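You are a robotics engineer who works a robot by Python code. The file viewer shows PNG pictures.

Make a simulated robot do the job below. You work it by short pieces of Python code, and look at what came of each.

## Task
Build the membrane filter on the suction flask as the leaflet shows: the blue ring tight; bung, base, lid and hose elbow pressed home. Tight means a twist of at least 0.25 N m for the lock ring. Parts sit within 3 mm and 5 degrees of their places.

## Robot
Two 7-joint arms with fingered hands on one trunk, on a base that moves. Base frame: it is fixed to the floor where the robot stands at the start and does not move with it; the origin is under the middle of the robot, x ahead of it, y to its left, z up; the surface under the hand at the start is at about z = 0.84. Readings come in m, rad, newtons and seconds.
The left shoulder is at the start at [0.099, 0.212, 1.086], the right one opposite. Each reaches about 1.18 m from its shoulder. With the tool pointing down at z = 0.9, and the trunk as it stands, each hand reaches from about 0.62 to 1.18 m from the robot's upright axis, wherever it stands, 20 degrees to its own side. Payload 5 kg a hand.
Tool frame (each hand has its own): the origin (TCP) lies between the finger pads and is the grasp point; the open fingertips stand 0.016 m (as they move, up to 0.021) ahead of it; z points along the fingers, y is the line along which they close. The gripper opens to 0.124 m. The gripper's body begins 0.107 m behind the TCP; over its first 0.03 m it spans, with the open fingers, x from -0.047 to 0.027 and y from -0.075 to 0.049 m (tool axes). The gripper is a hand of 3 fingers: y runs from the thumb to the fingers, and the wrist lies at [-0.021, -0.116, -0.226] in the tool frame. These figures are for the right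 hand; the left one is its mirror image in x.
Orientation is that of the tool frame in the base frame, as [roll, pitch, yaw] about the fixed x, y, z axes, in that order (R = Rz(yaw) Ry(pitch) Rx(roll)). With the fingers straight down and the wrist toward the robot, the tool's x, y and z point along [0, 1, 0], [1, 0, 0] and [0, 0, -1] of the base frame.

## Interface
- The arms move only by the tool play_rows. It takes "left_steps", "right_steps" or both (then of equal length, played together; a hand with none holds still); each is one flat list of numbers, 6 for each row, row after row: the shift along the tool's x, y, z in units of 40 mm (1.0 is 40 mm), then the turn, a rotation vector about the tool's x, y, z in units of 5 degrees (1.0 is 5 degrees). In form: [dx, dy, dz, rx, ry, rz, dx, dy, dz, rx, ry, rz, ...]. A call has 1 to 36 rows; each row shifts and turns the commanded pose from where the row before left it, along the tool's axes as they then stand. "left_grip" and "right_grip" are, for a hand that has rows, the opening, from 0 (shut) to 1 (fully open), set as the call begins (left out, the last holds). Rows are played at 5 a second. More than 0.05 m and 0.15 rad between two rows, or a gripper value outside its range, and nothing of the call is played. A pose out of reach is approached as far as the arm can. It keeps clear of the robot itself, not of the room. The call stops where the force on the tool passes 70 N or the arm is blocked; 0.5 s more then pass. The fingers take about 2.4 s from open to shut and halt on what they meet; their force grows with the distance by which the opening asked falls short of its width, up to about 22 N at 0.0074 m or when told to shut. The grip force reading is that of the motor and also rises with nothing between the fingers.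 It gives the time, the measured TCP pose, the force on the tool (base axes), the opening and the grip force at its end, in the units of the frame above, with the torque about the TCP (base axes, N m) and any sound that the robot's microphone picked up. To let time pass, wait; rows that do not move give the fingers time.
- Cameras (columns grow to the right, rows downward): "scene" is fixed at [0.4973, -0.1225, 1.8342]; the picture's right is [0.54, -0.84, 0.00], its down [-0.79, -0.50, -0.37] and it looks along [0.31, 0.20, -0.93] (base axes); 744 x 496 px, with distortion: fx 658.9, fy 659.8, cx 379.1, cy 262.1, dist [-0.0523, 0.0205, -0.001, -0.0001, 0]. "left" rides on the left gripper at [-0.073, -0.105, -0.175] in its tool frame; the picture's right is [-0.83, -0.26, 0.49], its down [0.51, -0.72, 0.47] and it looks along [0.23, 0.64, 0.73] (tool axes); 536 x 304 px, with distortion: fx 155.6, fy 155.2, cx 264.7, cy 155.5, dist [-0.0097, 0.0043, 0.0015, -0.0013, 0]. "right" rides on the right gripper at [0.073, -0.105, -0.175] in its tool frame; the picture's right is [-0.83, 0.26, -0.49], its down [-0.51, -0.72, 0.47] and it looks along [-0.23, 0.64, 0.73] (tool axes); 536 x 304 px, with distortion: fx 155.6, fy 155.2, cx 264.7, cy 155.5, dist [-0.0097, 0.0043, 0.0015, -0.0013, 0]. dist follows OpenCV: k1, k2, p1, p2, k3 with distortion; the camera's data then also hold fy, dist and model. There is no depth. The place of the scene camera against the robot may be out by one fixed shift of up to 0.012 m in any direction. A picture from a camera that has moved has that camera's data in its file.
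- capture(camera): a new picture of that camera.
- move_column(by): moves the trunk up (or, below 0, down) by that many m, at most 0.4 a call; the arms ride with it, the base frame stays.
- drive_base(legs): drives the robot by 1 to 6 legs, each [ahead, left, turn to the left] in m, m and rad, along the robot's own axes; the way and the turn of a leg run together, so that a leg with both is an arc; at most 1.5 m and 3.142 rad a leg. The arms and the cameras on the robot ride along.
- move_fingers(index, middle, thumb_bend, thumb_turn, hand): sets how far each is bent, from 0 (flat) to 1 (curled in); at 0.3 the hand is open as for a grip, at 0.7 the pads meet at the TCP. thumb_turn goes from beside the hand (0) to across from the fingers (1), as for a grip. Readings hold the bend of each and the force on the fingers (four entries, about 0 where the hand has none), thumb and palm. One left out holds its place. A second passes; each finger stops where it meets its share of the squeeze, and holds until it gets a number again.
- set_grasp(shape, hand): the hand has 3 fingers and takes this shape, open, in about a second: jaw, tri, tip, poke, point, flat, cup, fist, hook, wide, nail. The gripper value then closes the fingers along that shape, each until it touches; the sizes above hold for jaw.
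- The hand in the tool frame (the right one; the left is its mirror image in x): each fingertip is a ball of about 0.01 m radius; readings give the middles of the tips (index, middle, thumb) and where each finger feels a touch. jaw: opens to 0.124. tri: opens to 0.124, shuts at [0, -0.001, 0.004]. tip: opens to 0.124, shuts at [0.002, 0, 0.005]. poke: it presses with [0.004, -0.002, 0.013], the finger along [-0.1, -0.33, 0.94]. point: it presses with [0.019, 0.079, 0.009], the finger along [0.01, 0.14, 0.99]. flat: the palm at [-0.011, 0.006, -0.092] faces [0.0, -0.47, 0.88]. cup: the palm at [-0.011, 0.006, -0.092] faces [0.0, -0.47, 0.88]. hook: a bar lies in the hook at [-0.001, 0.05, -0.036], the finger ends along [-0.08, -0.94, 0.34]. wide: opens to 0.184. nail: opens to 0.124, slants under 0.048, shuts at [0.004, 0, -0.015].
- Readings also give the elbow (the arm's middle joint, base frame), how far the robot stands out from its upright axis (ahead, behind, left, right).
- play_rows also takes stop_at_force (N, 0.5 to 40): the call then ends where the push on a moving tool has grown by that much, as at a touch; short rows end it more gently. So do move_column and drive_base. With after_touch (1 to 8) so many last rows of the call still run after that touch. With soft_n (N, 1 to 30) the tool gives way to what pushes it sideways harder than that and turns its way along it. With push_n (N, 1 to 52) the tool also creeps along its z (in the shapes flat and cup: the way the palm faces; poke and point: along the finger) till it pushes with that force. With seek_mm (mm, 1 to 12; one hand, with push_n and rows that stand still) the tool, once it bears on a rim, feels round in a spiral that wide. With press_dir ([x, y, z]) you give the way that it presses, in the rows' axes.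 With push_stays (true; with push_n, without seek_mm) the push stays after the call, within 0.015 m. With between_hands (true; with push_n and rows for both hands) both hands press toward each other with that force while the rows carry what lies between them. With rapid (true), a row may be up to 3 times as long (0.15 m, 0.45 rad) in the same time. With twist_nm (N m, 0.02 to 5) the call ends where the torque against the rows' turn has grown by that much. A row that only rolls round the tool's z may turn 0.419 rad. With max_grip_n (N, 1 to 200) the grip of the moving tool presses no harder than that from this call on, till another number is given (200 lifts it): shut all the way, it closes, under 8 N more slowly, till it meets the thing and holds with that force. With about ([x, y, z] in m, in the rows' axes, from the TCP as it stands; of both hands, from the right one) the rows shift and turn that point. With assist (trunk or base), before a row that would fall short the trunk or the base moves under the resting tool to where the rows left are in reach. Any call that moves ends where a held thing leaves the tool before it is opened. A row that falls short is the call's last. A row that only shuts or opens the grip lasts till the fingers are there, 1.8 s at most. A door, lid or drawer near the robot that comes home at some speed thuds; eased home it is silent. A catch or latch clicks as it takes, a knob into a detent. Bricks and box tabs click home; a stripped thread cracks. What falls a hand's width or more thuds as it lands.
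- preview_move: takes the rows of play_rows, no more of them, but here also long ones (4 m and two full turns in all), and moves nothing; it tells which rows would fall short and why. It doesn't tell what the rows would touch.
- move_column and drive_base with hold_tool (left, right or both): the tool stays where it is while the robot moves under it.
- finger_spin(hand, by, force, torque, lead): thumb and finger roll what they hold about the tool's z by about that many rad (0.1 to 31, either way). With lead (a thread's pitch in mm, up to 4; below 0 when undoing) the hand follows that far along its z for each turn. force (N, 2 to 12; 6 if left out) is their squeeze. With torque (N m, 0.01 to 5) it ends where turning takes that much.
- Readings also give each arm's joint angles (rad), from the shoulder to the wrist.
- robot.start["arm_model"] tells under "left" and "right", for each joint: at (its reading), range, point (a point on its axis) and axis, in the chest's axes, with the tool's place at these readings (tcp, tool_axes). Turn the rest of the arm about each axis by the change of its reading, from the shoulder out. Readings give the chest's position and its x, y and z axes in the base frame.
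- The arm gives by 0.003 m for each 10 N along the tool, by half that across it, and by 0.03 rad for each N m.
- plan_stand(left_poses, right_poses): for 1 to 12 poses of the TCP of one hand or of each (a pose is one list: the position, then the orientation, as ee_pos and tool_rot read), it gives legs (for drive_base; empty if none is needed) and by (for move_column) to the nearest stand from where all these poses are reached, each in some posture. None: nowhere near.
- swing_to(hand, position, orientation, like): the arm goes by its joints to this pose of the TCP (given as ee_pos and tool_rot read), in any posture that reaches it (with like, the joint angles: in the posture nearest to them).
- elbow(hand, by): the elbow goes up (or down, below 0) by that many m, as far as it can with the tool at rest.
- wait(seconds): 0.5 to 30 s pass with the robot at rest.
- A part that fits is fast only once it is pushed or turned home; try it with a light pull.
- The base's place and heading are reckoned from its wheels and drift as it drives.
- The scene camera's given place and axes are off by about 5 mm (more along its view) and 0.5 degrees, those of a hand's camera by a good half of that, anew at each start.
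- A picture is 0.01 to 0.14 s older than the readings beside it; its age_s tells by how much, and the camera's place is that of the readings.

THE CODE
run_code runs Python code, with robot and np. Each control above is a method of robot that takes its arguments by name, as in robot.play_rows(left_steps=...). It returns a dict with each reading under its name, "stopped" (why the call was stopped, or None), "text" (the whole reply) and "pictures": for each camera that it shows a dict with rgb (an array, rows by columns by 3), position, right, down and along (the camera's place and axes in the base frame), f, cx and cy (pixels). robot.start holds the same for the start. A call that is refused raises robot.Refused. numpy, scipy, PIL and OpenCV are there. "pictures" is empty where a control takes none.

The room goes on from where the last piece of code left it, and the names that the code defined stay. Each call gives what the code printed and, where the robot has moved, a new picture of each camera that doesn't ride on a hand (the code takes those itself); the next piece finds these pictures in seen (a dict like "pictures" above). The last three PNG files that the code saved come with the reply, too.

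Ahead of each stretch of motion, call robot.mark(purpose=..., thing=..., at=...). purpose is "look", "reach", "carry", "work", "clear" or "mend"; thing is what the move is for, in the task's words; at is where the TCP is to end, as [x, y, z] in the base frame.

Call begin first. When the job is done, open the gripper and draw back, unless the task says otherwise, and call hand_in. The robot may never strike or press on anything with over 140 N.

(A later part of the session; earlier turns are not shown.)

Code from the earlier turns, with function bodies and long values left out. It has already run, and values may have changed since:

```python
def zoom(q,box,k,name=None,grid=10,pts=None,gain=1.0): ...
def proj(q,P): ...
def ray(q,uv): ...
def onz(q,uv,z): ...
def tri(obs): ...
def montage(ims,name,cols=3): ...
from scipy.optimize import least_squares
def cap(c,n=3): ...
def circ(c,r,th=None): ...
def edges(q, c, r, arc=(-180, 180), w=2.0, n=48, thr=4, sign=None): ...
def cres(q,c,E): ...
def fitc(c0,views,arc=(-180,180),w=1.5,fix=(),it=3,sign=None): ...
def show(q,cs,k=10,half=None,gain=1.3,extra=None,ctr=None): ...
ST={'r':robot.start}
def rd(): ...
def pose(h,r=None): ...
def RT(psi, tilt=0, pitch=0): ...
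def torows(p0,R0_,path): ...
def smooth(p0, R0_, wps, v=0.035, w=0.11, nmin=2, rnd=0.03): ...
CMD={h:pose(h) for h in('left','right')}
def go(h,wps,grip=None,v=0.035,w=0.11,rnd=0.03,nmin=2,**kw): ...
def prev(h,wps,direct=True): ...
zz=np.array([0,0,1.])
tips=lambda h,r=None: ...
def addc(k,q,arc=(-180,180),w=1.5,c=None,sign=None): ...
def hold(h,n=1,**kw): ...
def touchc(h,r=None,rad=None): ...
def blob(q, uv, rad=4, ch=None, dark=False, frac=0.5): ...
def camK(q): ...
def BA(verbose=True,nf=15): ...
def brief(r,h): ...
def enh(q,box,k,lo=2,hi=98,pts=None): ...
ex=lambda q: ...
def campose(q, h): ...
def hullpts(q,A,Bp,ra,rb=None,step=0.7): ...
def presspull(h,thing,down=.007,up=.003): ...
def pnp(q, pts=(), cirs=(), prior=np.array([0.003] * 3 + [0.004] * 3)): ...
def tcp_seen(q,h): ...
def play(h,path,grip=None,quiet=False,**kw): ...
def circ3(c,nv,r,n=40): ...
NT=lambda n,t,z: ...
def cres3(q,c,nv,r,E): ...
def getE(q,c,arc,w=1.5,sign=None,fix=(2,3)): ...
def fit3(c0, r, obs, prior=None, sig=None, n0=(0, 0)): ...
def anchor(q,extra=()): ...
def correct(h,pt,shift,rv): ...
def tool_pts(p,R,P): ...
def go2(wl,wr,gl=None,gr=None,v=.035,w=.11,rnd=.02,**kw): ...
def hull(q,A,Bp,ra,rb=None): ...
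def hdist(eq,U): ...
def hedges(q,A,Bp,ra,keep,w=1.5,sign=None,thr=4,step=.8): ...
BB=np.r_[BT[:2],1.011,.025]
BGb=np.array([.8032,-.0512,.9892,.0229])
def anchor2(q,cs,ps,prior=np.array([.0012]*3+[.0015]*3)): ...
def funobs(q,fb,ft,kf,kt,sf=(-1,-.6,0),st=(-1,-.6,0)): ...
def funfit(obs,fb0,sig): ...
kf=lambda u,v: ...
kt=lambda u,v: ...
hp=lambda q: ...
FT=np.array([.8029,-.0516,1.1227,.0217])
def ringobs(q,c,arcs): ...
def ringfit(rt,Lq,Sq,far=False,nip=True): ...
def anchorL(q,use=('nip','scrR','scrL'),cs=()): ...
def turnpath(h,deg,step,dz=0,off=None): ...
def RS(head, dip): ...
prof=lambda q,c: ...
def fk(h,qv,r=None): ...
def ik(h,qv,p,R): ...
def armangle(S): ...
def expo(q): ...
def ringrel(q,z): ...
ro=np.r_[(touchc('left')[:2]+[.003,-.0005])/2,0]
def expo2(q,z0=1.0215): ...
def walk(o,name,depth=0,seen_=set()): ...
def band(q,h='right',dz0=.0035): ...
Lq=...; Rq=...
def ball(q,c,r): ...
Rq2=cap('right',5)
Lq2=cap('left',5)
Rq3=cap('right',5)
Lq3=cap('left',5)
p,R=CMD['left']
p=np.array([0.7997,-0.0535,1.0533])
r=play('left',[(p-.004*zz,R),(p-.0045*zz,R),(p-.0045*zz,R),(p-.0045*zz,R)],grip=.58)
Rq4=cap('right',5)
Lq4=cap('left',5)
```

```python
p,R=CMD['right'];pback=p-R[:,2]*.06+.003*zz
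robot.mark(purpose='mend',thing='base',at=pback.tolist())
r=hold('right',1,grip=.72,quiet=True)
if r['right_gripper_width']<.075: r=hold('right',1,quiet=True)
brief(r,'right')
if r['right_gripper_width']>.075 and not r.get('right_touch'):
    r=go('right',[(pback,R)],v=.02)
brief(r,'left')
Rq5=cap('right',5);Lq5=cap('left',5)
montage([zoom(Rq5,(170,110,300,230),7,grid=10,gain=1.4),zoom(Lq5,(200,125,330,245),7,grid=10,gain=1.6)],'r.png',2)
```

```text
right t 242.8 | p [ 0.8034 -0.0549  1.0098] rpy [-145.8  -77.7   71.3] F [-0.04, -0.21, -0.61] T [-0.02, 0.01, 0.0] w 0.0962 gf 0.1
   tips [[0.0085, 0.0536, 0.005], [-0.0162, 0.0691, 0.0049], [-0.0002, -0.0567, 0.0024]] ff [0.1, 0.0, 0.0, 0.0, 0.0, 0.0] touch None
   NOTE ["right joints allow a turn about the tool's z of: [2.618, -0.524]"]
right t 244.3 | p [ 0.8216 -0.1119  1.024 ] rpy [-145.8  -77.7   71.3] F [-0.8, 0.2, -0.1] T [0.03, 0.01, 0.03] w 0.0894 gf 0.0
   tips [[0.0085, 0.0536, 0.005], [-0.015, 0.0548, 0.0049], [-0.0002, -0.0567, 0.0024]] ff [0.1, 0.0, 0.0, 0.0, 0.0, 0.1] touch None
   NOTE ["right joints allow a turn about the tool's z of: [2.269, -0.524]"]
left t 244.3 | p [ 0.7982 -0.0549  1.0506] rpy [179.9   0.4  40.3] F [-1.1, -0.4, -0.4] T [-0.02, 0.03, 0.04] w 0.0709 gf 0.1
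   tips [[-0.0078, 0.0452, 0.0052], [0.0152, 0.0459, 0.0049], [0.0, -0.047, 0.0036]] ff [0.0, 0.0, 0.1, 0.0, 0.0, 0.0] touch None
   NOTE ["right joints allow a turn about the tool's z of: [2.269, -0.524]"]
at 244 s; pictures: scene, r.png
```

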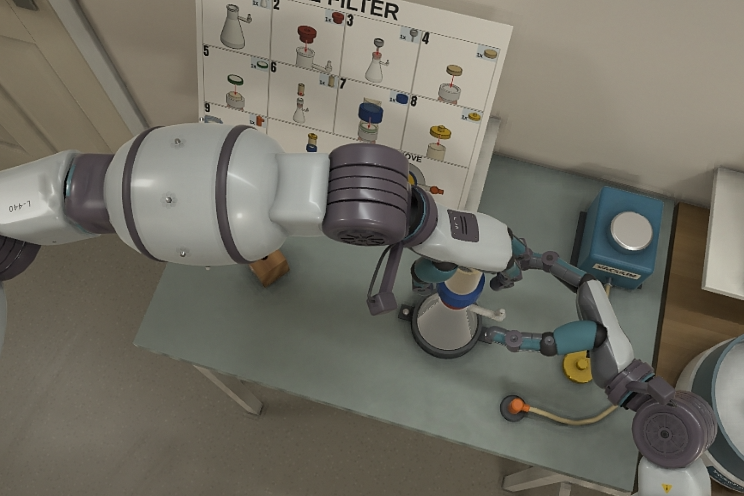

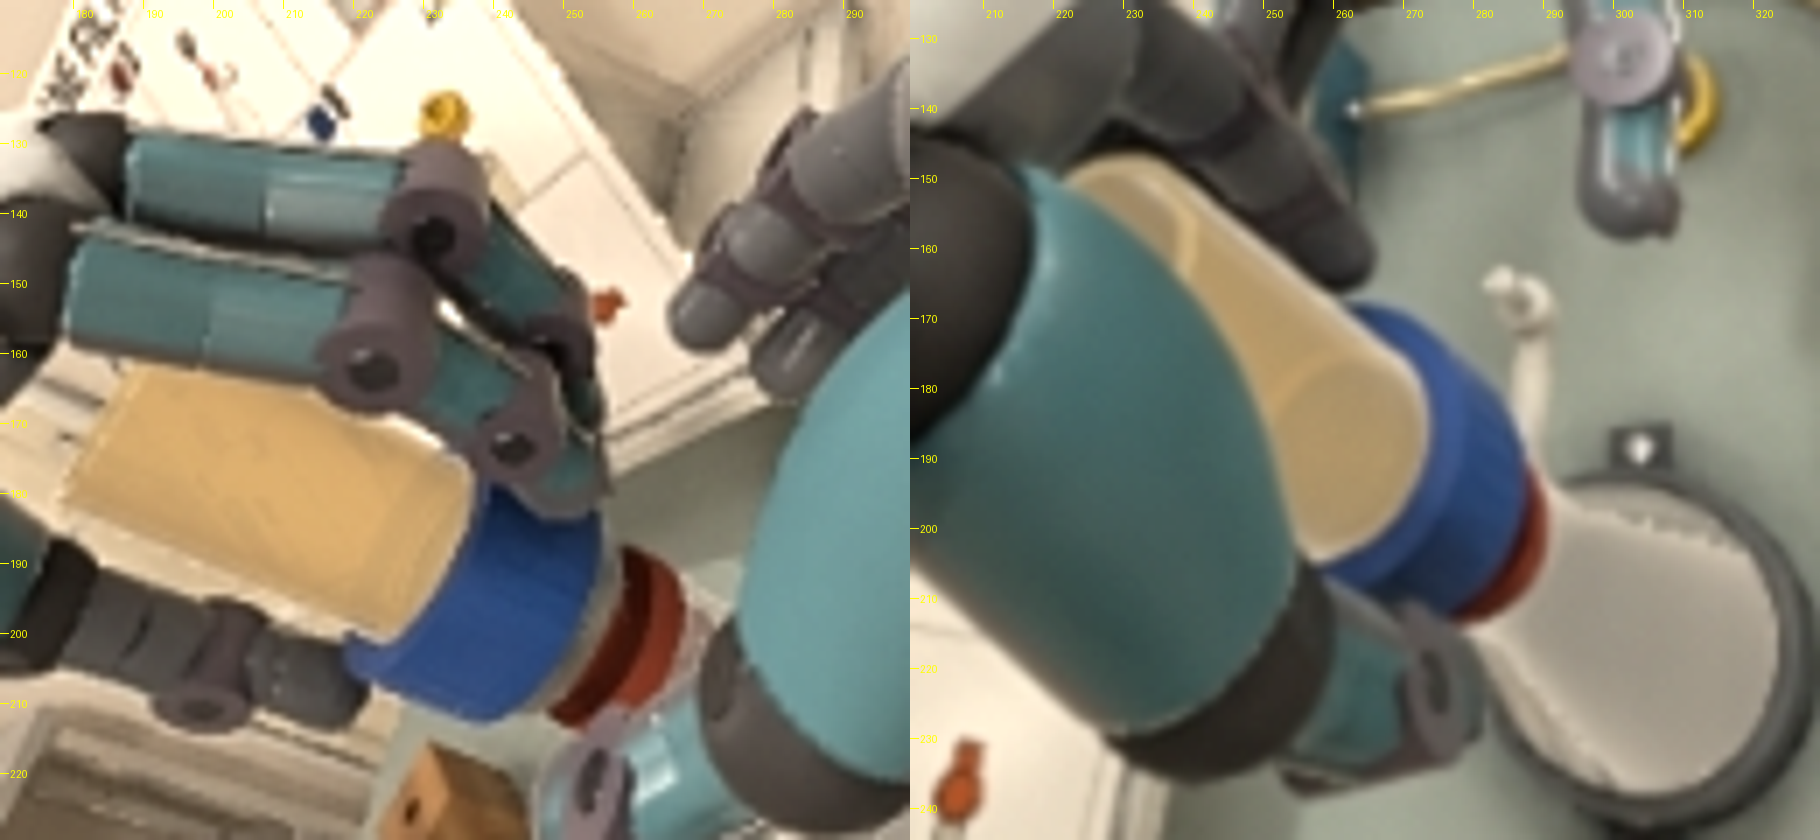

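```python
r=robot.set_grasp(shape='tip',hand='right');ST['r']=r;brief(r,'right');print(r['right_bend'])
Rq6=cap('right',5);Lq6=cap('left',5)
RB=np.r_[BB[:2],1.021,.03];RTp=np.r_[BB[:2],1.0508,.0221];RTo=np.r_[BB[:2],1.0508,.03]
for q in (Rq6,Lq6): q['d']=np.zeros(6)
montage([show(Rq6,[BB,BGb,RB,RTp,FT],k=8,half=60),show(Lq6,[BGb,RB,RTp,RTo,FT],k=8,half=60)],'r.png',2)
print(ringrel(Lq6,1.0508),pose('left')[0],CMD['left'][0])
```

```text
right t 245.2 | p [ 0.8215 -0.1115  1.0238] rpy [-145.8  -77.7   71.3] F [0.4, 0.1, 0.6] T [0.0, 0.0, -0.01] w 0.1184 gf 0.0
   tips [[0.0002, 0.071, 0.0029], [-0.013, -0.004, -0.0513], [0.0004, -0.0715, 0.0021]] ff [0.1, 0.0, 0.0, 0.0, 0.0, 0.0] touch None
[0.3, 0.9, 0.33, 0.98]
[ 0.0033 -0.0035 -0.0057] [ 0.7981 -0.0549  1.0506] [ 0.7997 -0.0535  1.0488]
at 245 s; pictures: scene, r.png
```

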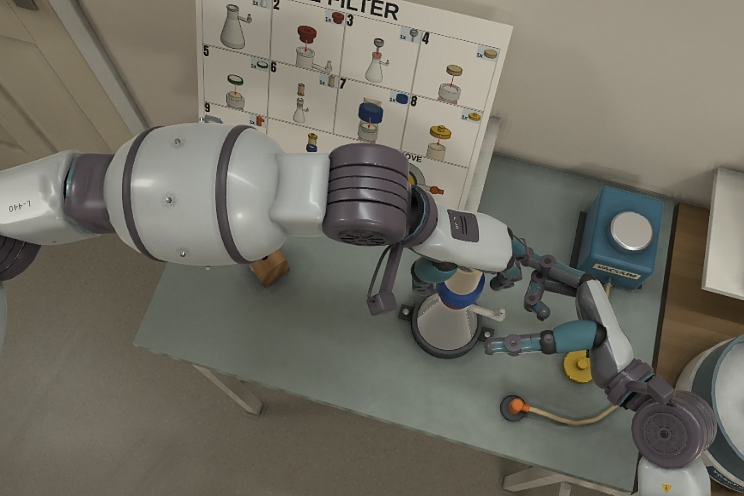

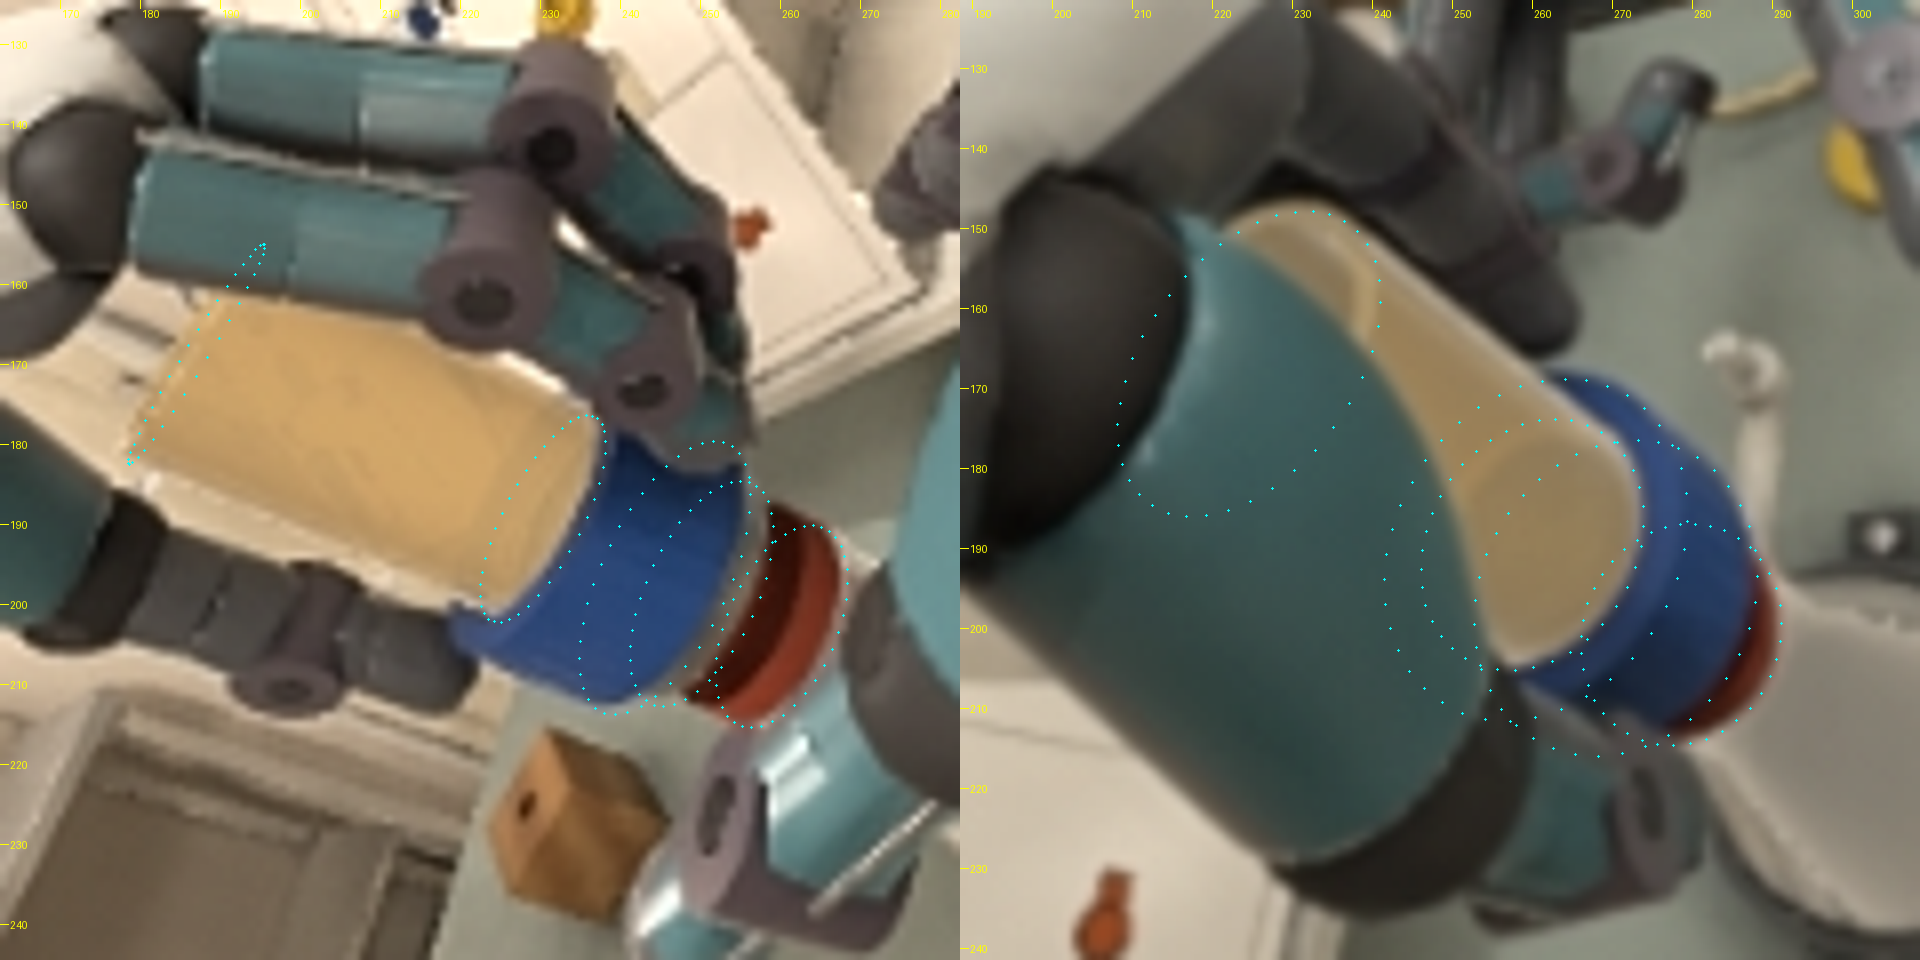

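```python
Sq6=cap('scene')
p,R=pose('right');T=tips('right');print(T)
ims=[zoom(Lq6,(240,110,310,180),12,grid=10,gain=1.6,pts=[ball(Lq6,t,.0085) for t in T]),zoom(Sq6,(490,240,590,340),9,grid=10,gain=1.5,pts=[ball(Sq6,t,.0085) for t in T])]
montage(ims,'r.png',2)
```

```text
[[ 0.8889 -0.0907  1.015 ]
 [ 0.8308 -0.1637  1.0206]
 [ 0.7523 -0.1276  1.0324]]
at 245 s; pictures: r.png
```

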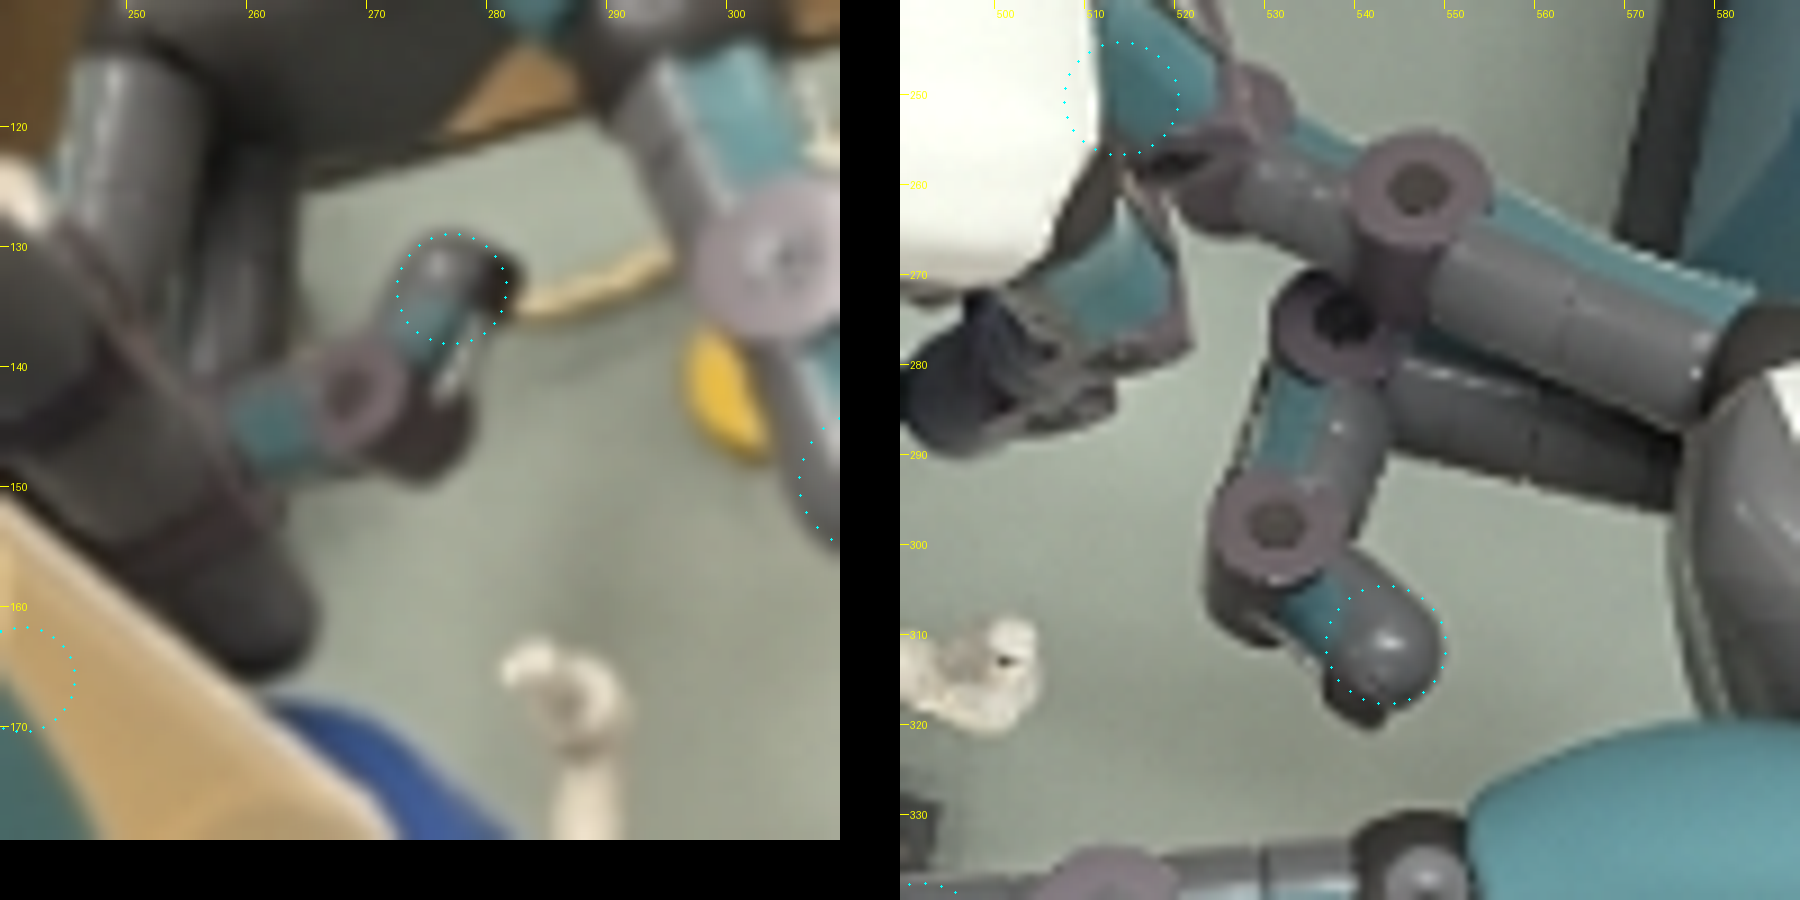

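```python
P,e=tri([(Lq6,(269,142.3)),(Sq6,(531.4,297.8))]);print(R.T@(P-p),e)
P=onz(Sq6,(539,274.8),P[2]-.004);print(R.T@(P-p))
print(R.T@(onz(Sq6,(547,260.3),1.043)-p))
Pn,e=tri([(Lq6,(283,164.5)),(Sq6,(501.8,310.3))]);print(Pn,e,np.degrees(np.arctan2(Pn[1]-BB[1],Pn[0]-BB[0])),np.hypot(*(Pn[:2]-BB[:2])))
```

```text
[-0.0035  0.0072 -0.0327] [array([ 0.2, -0.1]), array([-0. , -0.3])]
[-0.0038  0.0432 -0.0362]
[ 0.0185  0.054  -0.043 ]
[ 0.8152 -0.1163  0.9896] [array([ 0.5, -0.1]), array([ 0. , -0.7])] -79.08211631942717 0.06676447595114238
at 245 s; pictures: none, as the robot has not moved
```

```python
Rb0=RS(106,10)
cb=np.array([.8022,-.0508,1.0112])
pb=cb-Rb0@np.array([.001,-.0005,.004])+np.array([.001,-.0005,0]);print(pb)
pl,Rl=CMD['left'];pl=(pl+pose('left')[0])/2;CMD['left']=(pl,Rl)
pl2=pl+Rl@[.0005,-.002,0];pl2[2]=1.0475;print(pl,pl2,pl2+Rl@ro)
prev('right',[(pb,Rb0)])
robot.mark(purpose='reach',thing='base',at=pb.tolist())
r=go2([(pl2,Rl)],[(pb,Rb0)],gr=.6,v=.014,w=.06)
Rq7=cap('right',5);Lq7=cap('left',5)
def bandfit(q,c0=(.8022,-.0508,1.011),ex=.010):
    q['d']=np.zeros(6);c=np.array(c0)
    spec=[(ex,.03,(-50,80),(1,.7,-.5)),(0,.025,(-45,45),(-.3,-1,-1)),(ex+.0298,.0221,(-70,70),(-1,-.7,.5))]
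    for w in (3,2,2):
        Es=[edges(q,c+dz*zz,r_,a,w,sign=s) for dz,r_,a,s in spec]
        f=lambda x:np.concatenate([cres(q,np.r_[x+dz*zz,r_],E)/.25 for (dz,r_,a,s),E in zip(spec,Es) if len(E)]+[(x-c0)/.002])
        s=least_squares(f,c,loss='soft_l1',x_scale=.001);c=s.x
    p,R=campose(q,'right');print(c,R.T@(c-p),np.sqrt(np.mean(s.fun**2)),[len(E) for E in Es])
    return R.T@(c-p),show(q,[np.r_[c+dz*zz,r_] for dz,r_,a,s in spec],k=9,half=50,extra=[ball(q,t,.0085) for t in tips('left')])
rel,im=bandfit(Rq7)
montage([im,zoom(Lq7,(215,125,325,235),8,grid=10,gain=1.6)],'r.png',2)
print(ringrel(Lq7,1.0508))
```

```text
[ 0.8048 -0.0551  1.0109]
[ 0.7989 -0.0542  1.0497] [ 0.798  -0.0524  1.0475] [ 0.7989 -0.0499  1.0475]
every row is in reach
right fingertips at the last pose, as now bent (base frame): [[0.872, -0.033, 1.01], [0.815, -0.108, 1.007], [0.734, -0.074, 1.01]]
left t 247.0 | p [ 0.8005 -0.0521  1.0479] rpy [179.9   0.4  40.3] F [0.6, -0.3, 0.0] T [0.01, 0.0, -0.02] w 0.0709 gf 0.0
   tips [[-0.0078, 0.0452, 0.0052], [0.0152, 0.0459, 0.0049], [0.0, -0.047, 0.0036]] ff [0.0, 0.1, 0.0, 0.0, 0.1, 0.0] touch None
   NOTE ["left joints allow a turn about the tool's z of: [2.094, -3.142]", "right joints allow a turn about the tool's z of: [2.793, -0.349]"]
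right t 247.0 | p [ 0.8046 -0.0566  1.0101] rpy [178.3 -80.  107.7] F [-0.1, -0.4, -0.5] T [0.01, 0.02, 0.01] w 0.0757 gf 0.1
   tips [[0.0004, 0.0467, 0.0056], [-0.013, -0.0041, -0.0571], [-0.0002, -0.0474, 0.0044]] ff [0.1, 0.0, 0.0, 0.0, 0.0, 0.0] touch None
   NOTE ["left joints allow a turn about the tool's z of: [2.094, -3.142]", "right joints allow a turn about the tool's z of: [2.793, -0.349]"]
[ 0.8022 -0.0523  1.013 ] [ 0.0024 -0.      0.0031] 1.0208002180500155 [17, 12, 18]
[ 0.0028 -0.0026 -0.0084]
at 247 s; pictures: scene, r.png
```

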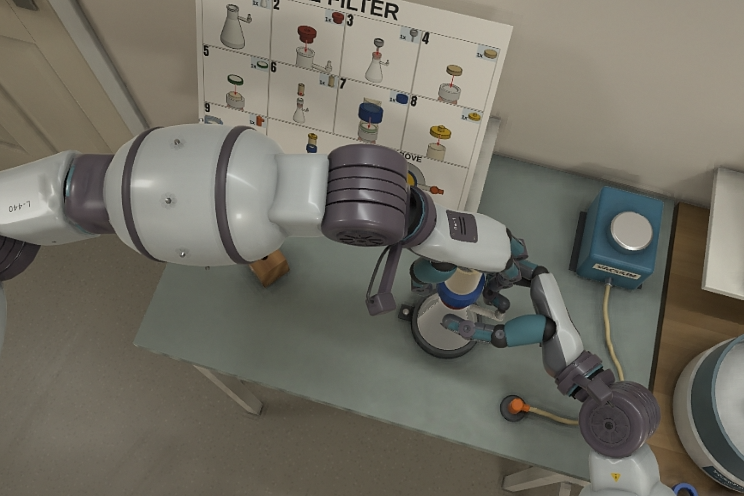

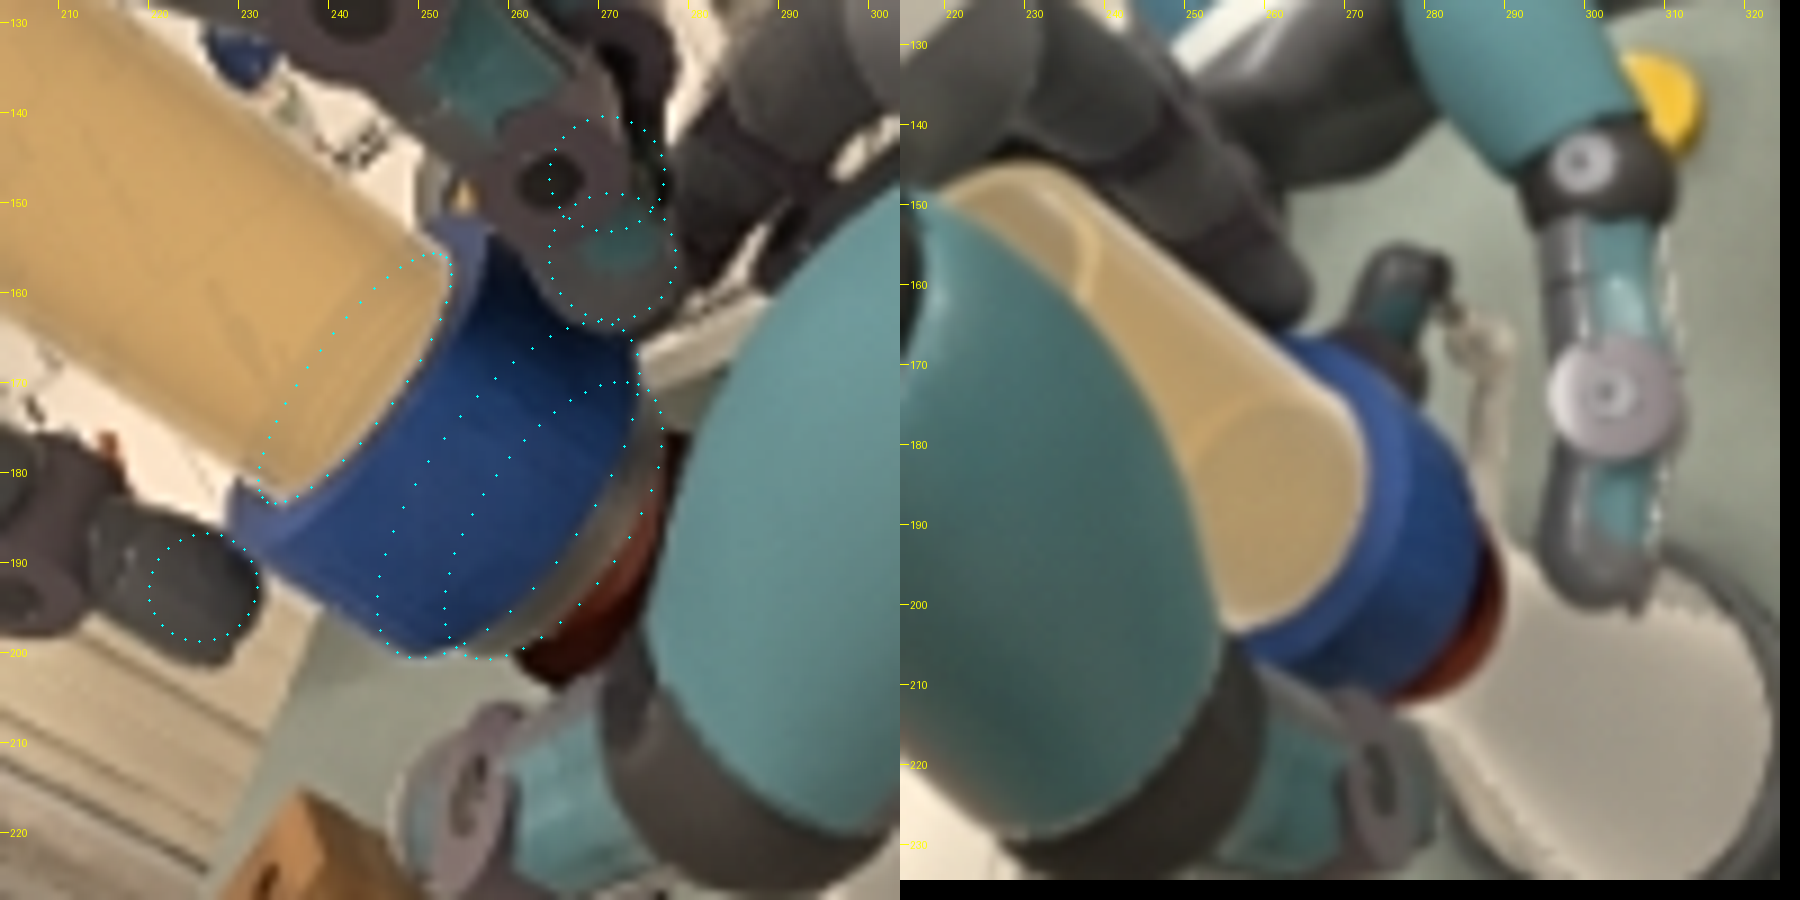

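```python
pl,Rl=CMD['left'];pr,Rr=CMD['right']
pl2=pl+Rl@[0,-.001,0];pr2=pr+.0024*zz-.0012*Rr[:,2]
def both(pathl,pathr,gl=None,gr=None,**kw):
    k={'left_steps':torows(*CMD['left'],pathl),'right_steps':torows(*CMD['right'],pathr)}
    if gl is not None:k['left_grip']=float(gl)
    if gr is not None:k['right_grip']=float(gr)
    r=robot.play_rows(**k,**kw);ST['r']=r
    for h,pth in(('left',pathl),('right',pathr)):
        CMD[h]=pth[-1] if r['stopped'] is None else pose(h,r)
        brief(r,h)
    return r
r=both([(pl2,Rl)]*5,[(pr2,Rr)]*5,gl=0,gr=.47)
Rq8=cap('right',5);rel,im=bandfit(Rq8);im.save('r.png')
```

```text
left t 248.4 | p [ 0.7981 -0.0527  1.0471] rpy [179.9   0.4  40.3] F [0.47, -0.61, -0.14] T [-0.04, -0.01, -0.01] w 0.0529 gf 18.1
   tips [[-0.0078, 0.0346, 0.0049], [0.0148, 0.0367, 0.0051], [0.0001, -0.0362, 0.0026]] ff [10.1, 5.6, 0.0, 0.0, 14.3, 0.0] touch [[-0.0064, 0.0293, 0.0057], [0.0123, 0.0296, 0.0054], [0.0011, -0.0281, 0.0025]]
   NOTE ["left joints allow a turn about the tool's z of: [2.094, -3.142]", "right joints allow a turn about the tool's z of: [2.793, -0.349]"]
right t 248.4 | p [ 0.8065 -0.0572  1.0131] rpy [178.3 -80.  107.7] F [-0.19, -0.2, -0.26] T [0.0, 0.0, -0.01] w 0.0588 gf 0.1
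   tips [[-0.0003, 0.0386, 0.0047], [-0.0126, -0.0042, -0.0554], [0.0001, -0.0399, 0.0026]] ff [0.0, 0.1, 0.0, 0.1, 0.1, 0.0] touch None
   NOTE ["left joints allow a turn about the tool's z of: [2.094, -3.142]", "right joints allow a turn about the tool's z of: [2.793, -0.349]"]
[ 0.7992 -0.0515  1.0131] [ 0.0003 -0.0018  0.0054] 1.5556537450899395 [14, 11, 18]
at 248 s; pictures: scene, r.png
```

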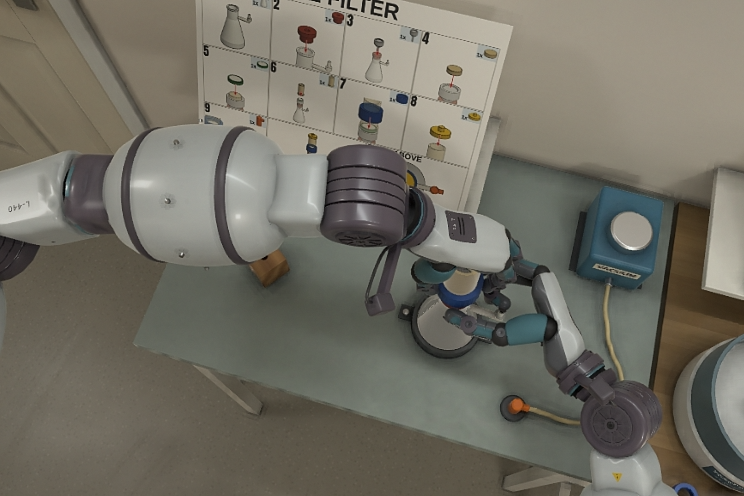

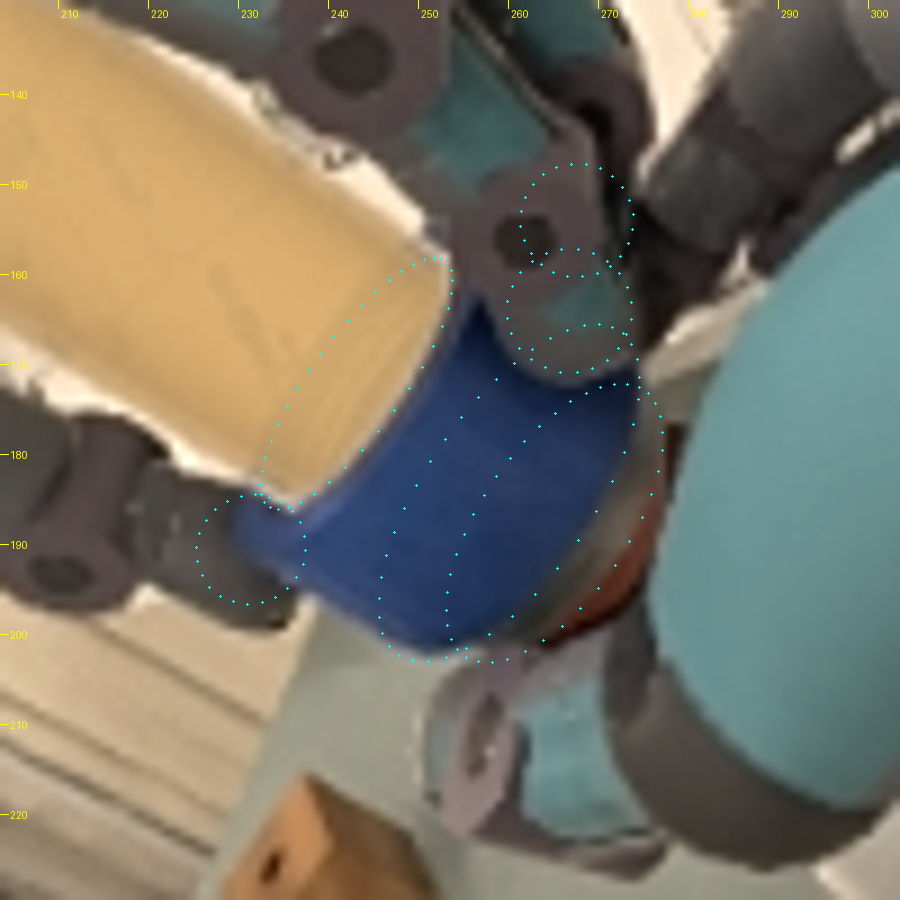

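```python
pr,Rr=CMD['right'];pr2=pr+Rr@[0,-.0007,.001]
r=play('right',[(pr2,Rr)]*6,grip=0);brief(r,'left')
```

```text
right t 250.2 | p [ 0.8031 -0.0569  1.0124] rpy [178.3 -80.  107.7] F [0.34, -0.04, -0.29] T [0.01, 0.01, 0.03] w 0.0432 gf 21.4
   tips [[0.0008, 0.0308, 0.005], [-0.0122, -0.0053, -0.067], [-0.0001, -0.0329, 0.0028]] ff [20.1, 0.0, 0.0, 0.0, 19.4, 0.0] touch [[0.0009, 0.0238, 0.0053], None, [0.0014, -0.0253, 0.0048]]
   NOTE ["right joints allow a turn about the tool's z of: [2.793, -0.349]"]
left t 250.2 | p [ 0.7981 -0.0527  1.0472] rpy [179.9   0.4  40.3] F [0.01, -0.9, 0.07] T [-0.03, 0.01, -0.03] w 0.0509 gf 18.1
   tips [[-0.0089, 0.0352, 0.0052], [0.0161, 0.0361, 0.0053], [0.0001, -0.0362, 0.0026]] ff [11.1, 5.6, 0.0, 0.1, 16.8, 0.0] touch [[-0.0057, 0.0282, 0.0051], [0.0128, 0.0288, 0.0048], [0.001, -0.0292, 0.002]]
   NOTE ["right joints allow a turn about the tool's z of: [2.793, -0.349]"]
at 250 s; pictures: scene
```

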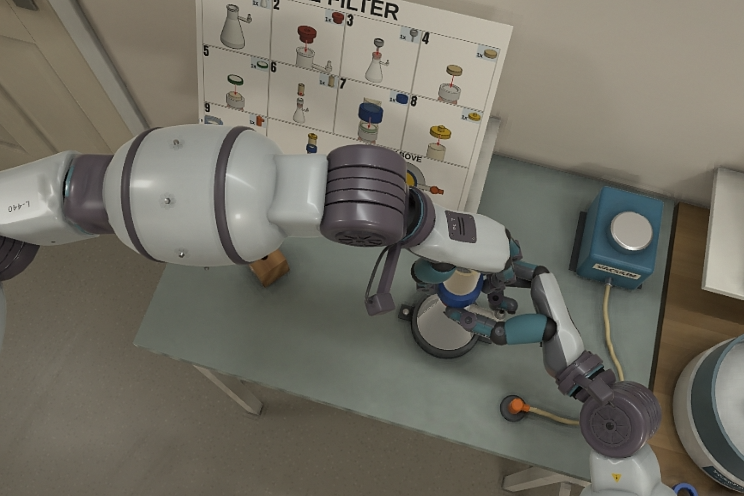

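```python
ro=np.array([.0028,-.0005,0])
robot.mark(purpose='work',thing='blue ring',at=CMD['left'][0].tolist())
Cl0=CMD['left']
r=play('left',turnpath('left',30,1.5),twist_nm=0.32)
print(r['stopped']);brief(r,'right')
```

```text
left t 254.8 | p [ 0.798  -0.0505  1.0474] rpy [179.6   0.2  23.6] F [1.2, 0.4, 0.2] T [-0.01, 0.01, 0.2] w 0.0508 gf 18.3
   tips [[-0.0089, 0.0352, 0.0052], [0.0151, 0.0351, 0.0056], [0.0001, -0.0365, 0.0032]] ff [11.5, 8.5, 0.0, 0.1, 18.7, 0.0] touch [[-0.0075, 0.0277, 0.0054], [0.0126, 0.0287, 0.0051], [0.0011, -0.0295, 0.0031]]
   NOTE ["left joints allow a turn about the tool's z of: [1.745, -3.491]", 'stopped in row 13 (left hand): the torque grew by the amount asked; the commanded pose is now the measured one']
stopped in row 13 (left hand): the torque grew by the amount asked; the commanded pose is now the measured one
right t 254.8 | p [ 0.8035 -0.0566  1.012 ] rpy [178.1 -79.8 107. ] F [-1.4, 0.0, 0.4] T [-0.01, 0.01, -0.23] w 0.0424 gf 22.4
   tips [[0.0011, 0.0294, 0.0034], [-0.0126, -0.0033, -0.072], [0.0, -0.0341, 0.0031]] ff [19.7, 0.1, 0.1, 0.0, 20.5, 0.0] touch [[0.0009, 0.0229, 0.0037], None, [0.0009, -0.0263, 0.0041]]
   NOTE ["left joints allow a turn about the tool's z of: [1.745, -3.491]", 'stopped in row 13 (left hand): the torque grew by the amount asked; the commanded pose is now the measured one']
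at 255 s; pictures: scene
```

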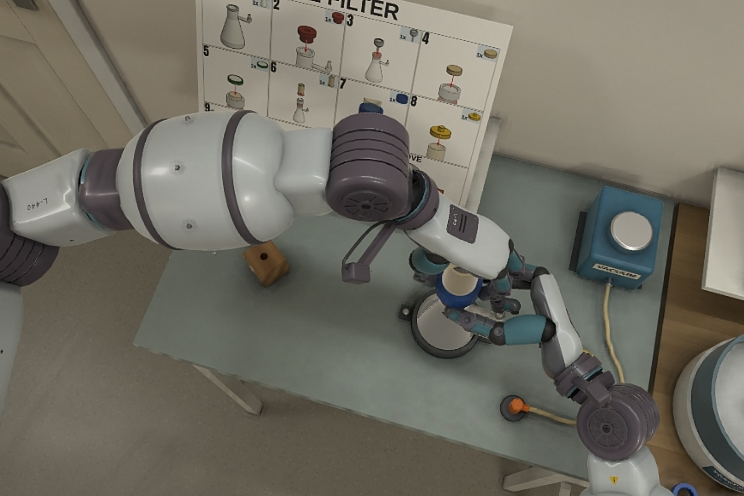

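```python
pth=turnpath('left',5,1.25);pth+= [pth[-1]]*3
r=play('left',pth,twist_nm=0.26)
print(r['stopped']);brief(r,'right')
Rq9=cap('right',5);Lq9=cap('left',5)
montage([zoom(Rq9,(210,140,310,230),9,grid=10,gain=1.4),zoom(Lq9,(215,135,315,225),9,grid=10,gain=1.6)],'r.png',2)
```

```text
left t 257.0 | p [ 0.7972 -0.0508  1.0459] rpy [179.6   0.1  18.6] F [0.43, -0.49, 0.15] T [-0.01, 0.01, 0.34] w 0.0508 gf 17.9
   tips [[-0.0082, 0.0349, 0.0054], [0.0151, 0.0351, 0.0056], [0.0001, -0.0365, 0.0032]] ff [11.4, 8.0, 0.1, 0.1, 18.8, 0.1] touch [[-0.0064, 0.028, 0.0054], [0.0132, 0.0286, 0.0054], [0.0018, -0.0289, 0.0037]]
   NOTE ["left joints allow a turn about the tool's z of: [1.745, -3.665]"]
None
right t 257.0 | p [ 0.8045 -0.0561  1.0117] rpy [177.9 -79.8 106.9] F [-0.27, 0.25, 0.38] T [0.01, 0.0, -0.38] w 0.0416 gf 22.0
   tips [[0.001, 0.0292, 0.0048], [-0.0126, -0.0033, -0.072], [0.0, -0.0341, 0.0031]] ff [19.3, 0.1, 0.0, 0.0, 19.6, 0.1] touch [[0.0013, 0.0229, 0.0041], None, [0.0007, -0.0262, 0.004]]
   NOTE ["left joints allow a turn about the tool's z of: [1.745, -3.665]"]
at 257 s; pictures: scene, r.png
```

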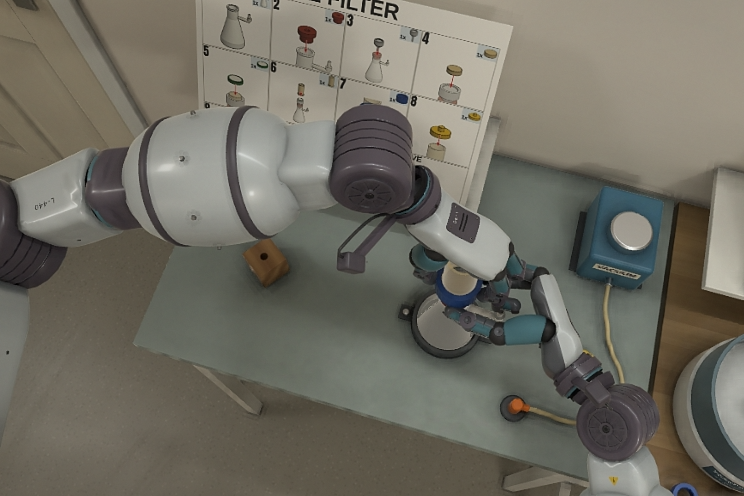

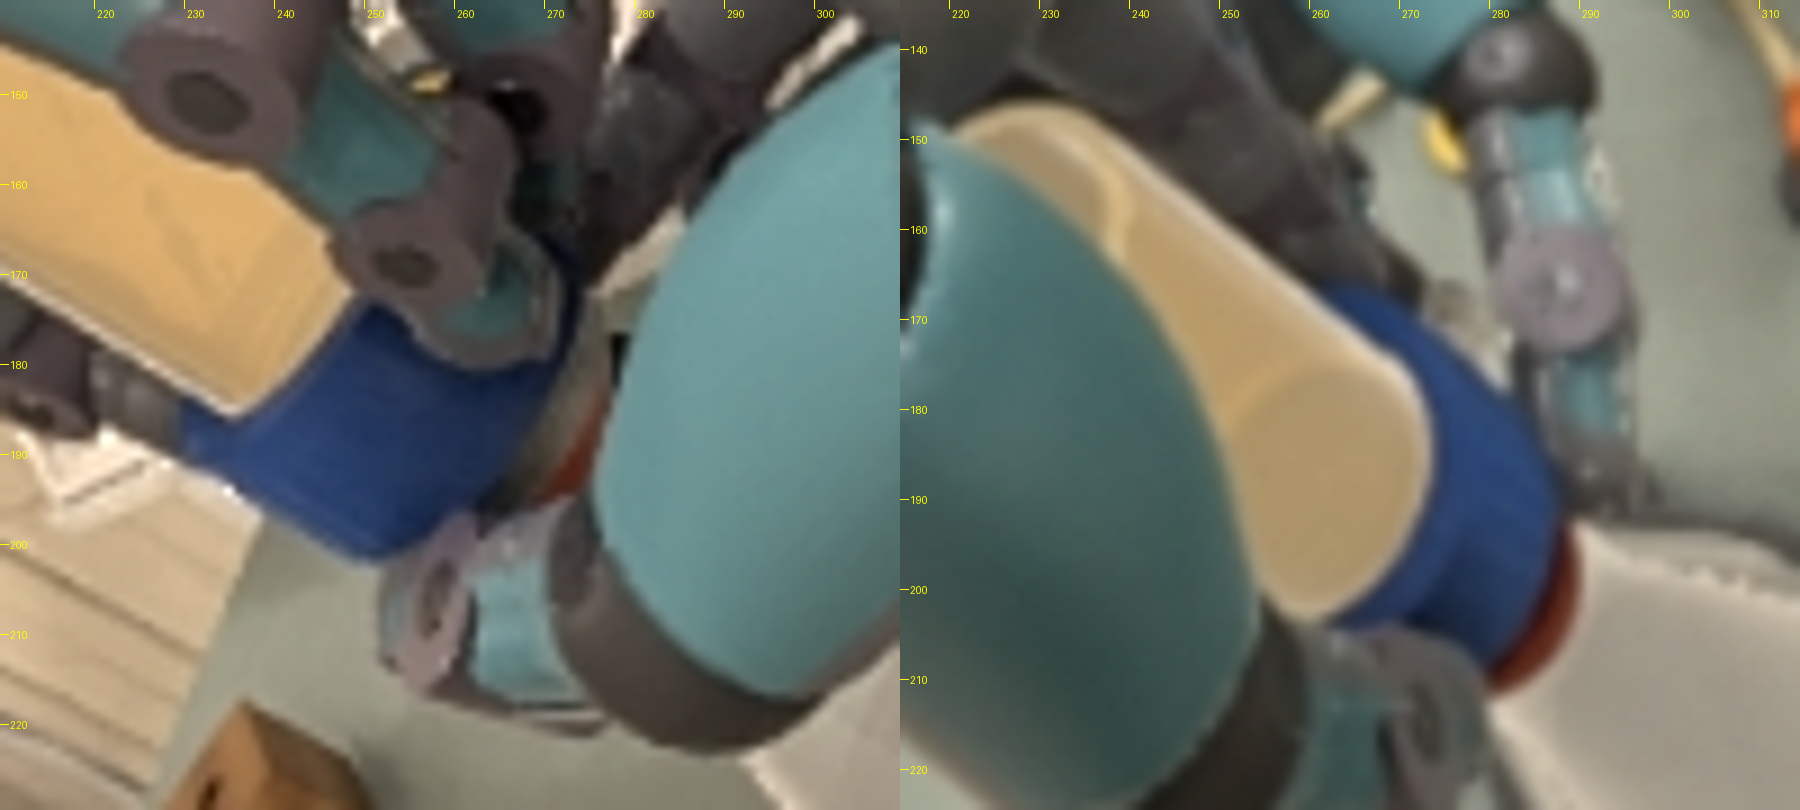

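```python
p,R=CMD['right'];pback=p-R[:,2]*.085+.002*zz
robot.mark(purpose='clear',thing='base',at=pback.tolist())
r=hold('right',1,grip=.62,quiet=True)
if r['right_gripper_width']<.068: r=hold('right',1,quiet=True)
brief(r,'right')
if r['right_gripper_width']>.068 and not r.get('right_touch'):
    r=go('right',[(pback,R)],v=.025)
brief(r,'left')
Ra=cap('right',5);La=cap('left',5)
montage([zoom(Ra,(170,130,300,250),7,grid=10,gain=1.4),zoom(La,(200,125,330,245),7,grid=10,gain=1.6)],'r.png',2)
```

```text
right t 258.6 | p [ 0.8041 -0.0561  1.0117] rpy [178.2 -79.9 107.3] F [0.34, -0.17, -0.07] T [-0.02, 0.01, -0.03] w 0.0768 gf 0.1
   tips [[0.0005, 0.0473, 0.0057], [-0.0129, -0.0052, -0.057], [0.0001, -0.049, 0.0038]] ff [0.1, 0.1, 0.0, 0.0, 0.0, 0.1] touch None
   NOTE ["right joints allow a turn about the tool's z of: [2.793, -0.349]"]
right t 260.0 | p [ 0.8265 -0.1393  1.0276] rpy [178.1 -80.  107.3] F [-0.3, -0.3, -0.3] T [-0.03, 0.03, -0.03] w 0.0775 gf 0.1
   tips [[0.0005, 0.0473, 0.0057], [-0.0129, -0.0044, -0.0572], [0.0001, -0.049, 0.0038]] ff [0.0, 0.0, 0.0, 0.0, 0.0, 0.0] touch None
   NOTE ["right joints allow a turn about the tool's z of: [2.269, -0.349]"]
left t 260.0 | p [ 0.797  -0.0509  1.0459] rpy [179.6   0.1  18.1] F [0.7, -0.1, 0.4] T [-0.01, 0.01, 0.03] w 0.0504 gf 18.0
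   tips [[-0.0096, 0.0336, 0.0054], [0.0151, 0.0353, 0.0046], [0.0011, -0.0369, 0.0027]] ff [11.3, 6.9, 0.0, 0.0, 16.9, 0.0] touch [[-0.0067, 0.0282, 0.0049], [0.0114, 0.0288, 0.0051], [0.0027, -0.0289, 0.0032]]
   NOTE ["right joints allow a turn about the tool's z of: [2.269, -0.349]"]
at 260 s; pictures: scene, r.png
```

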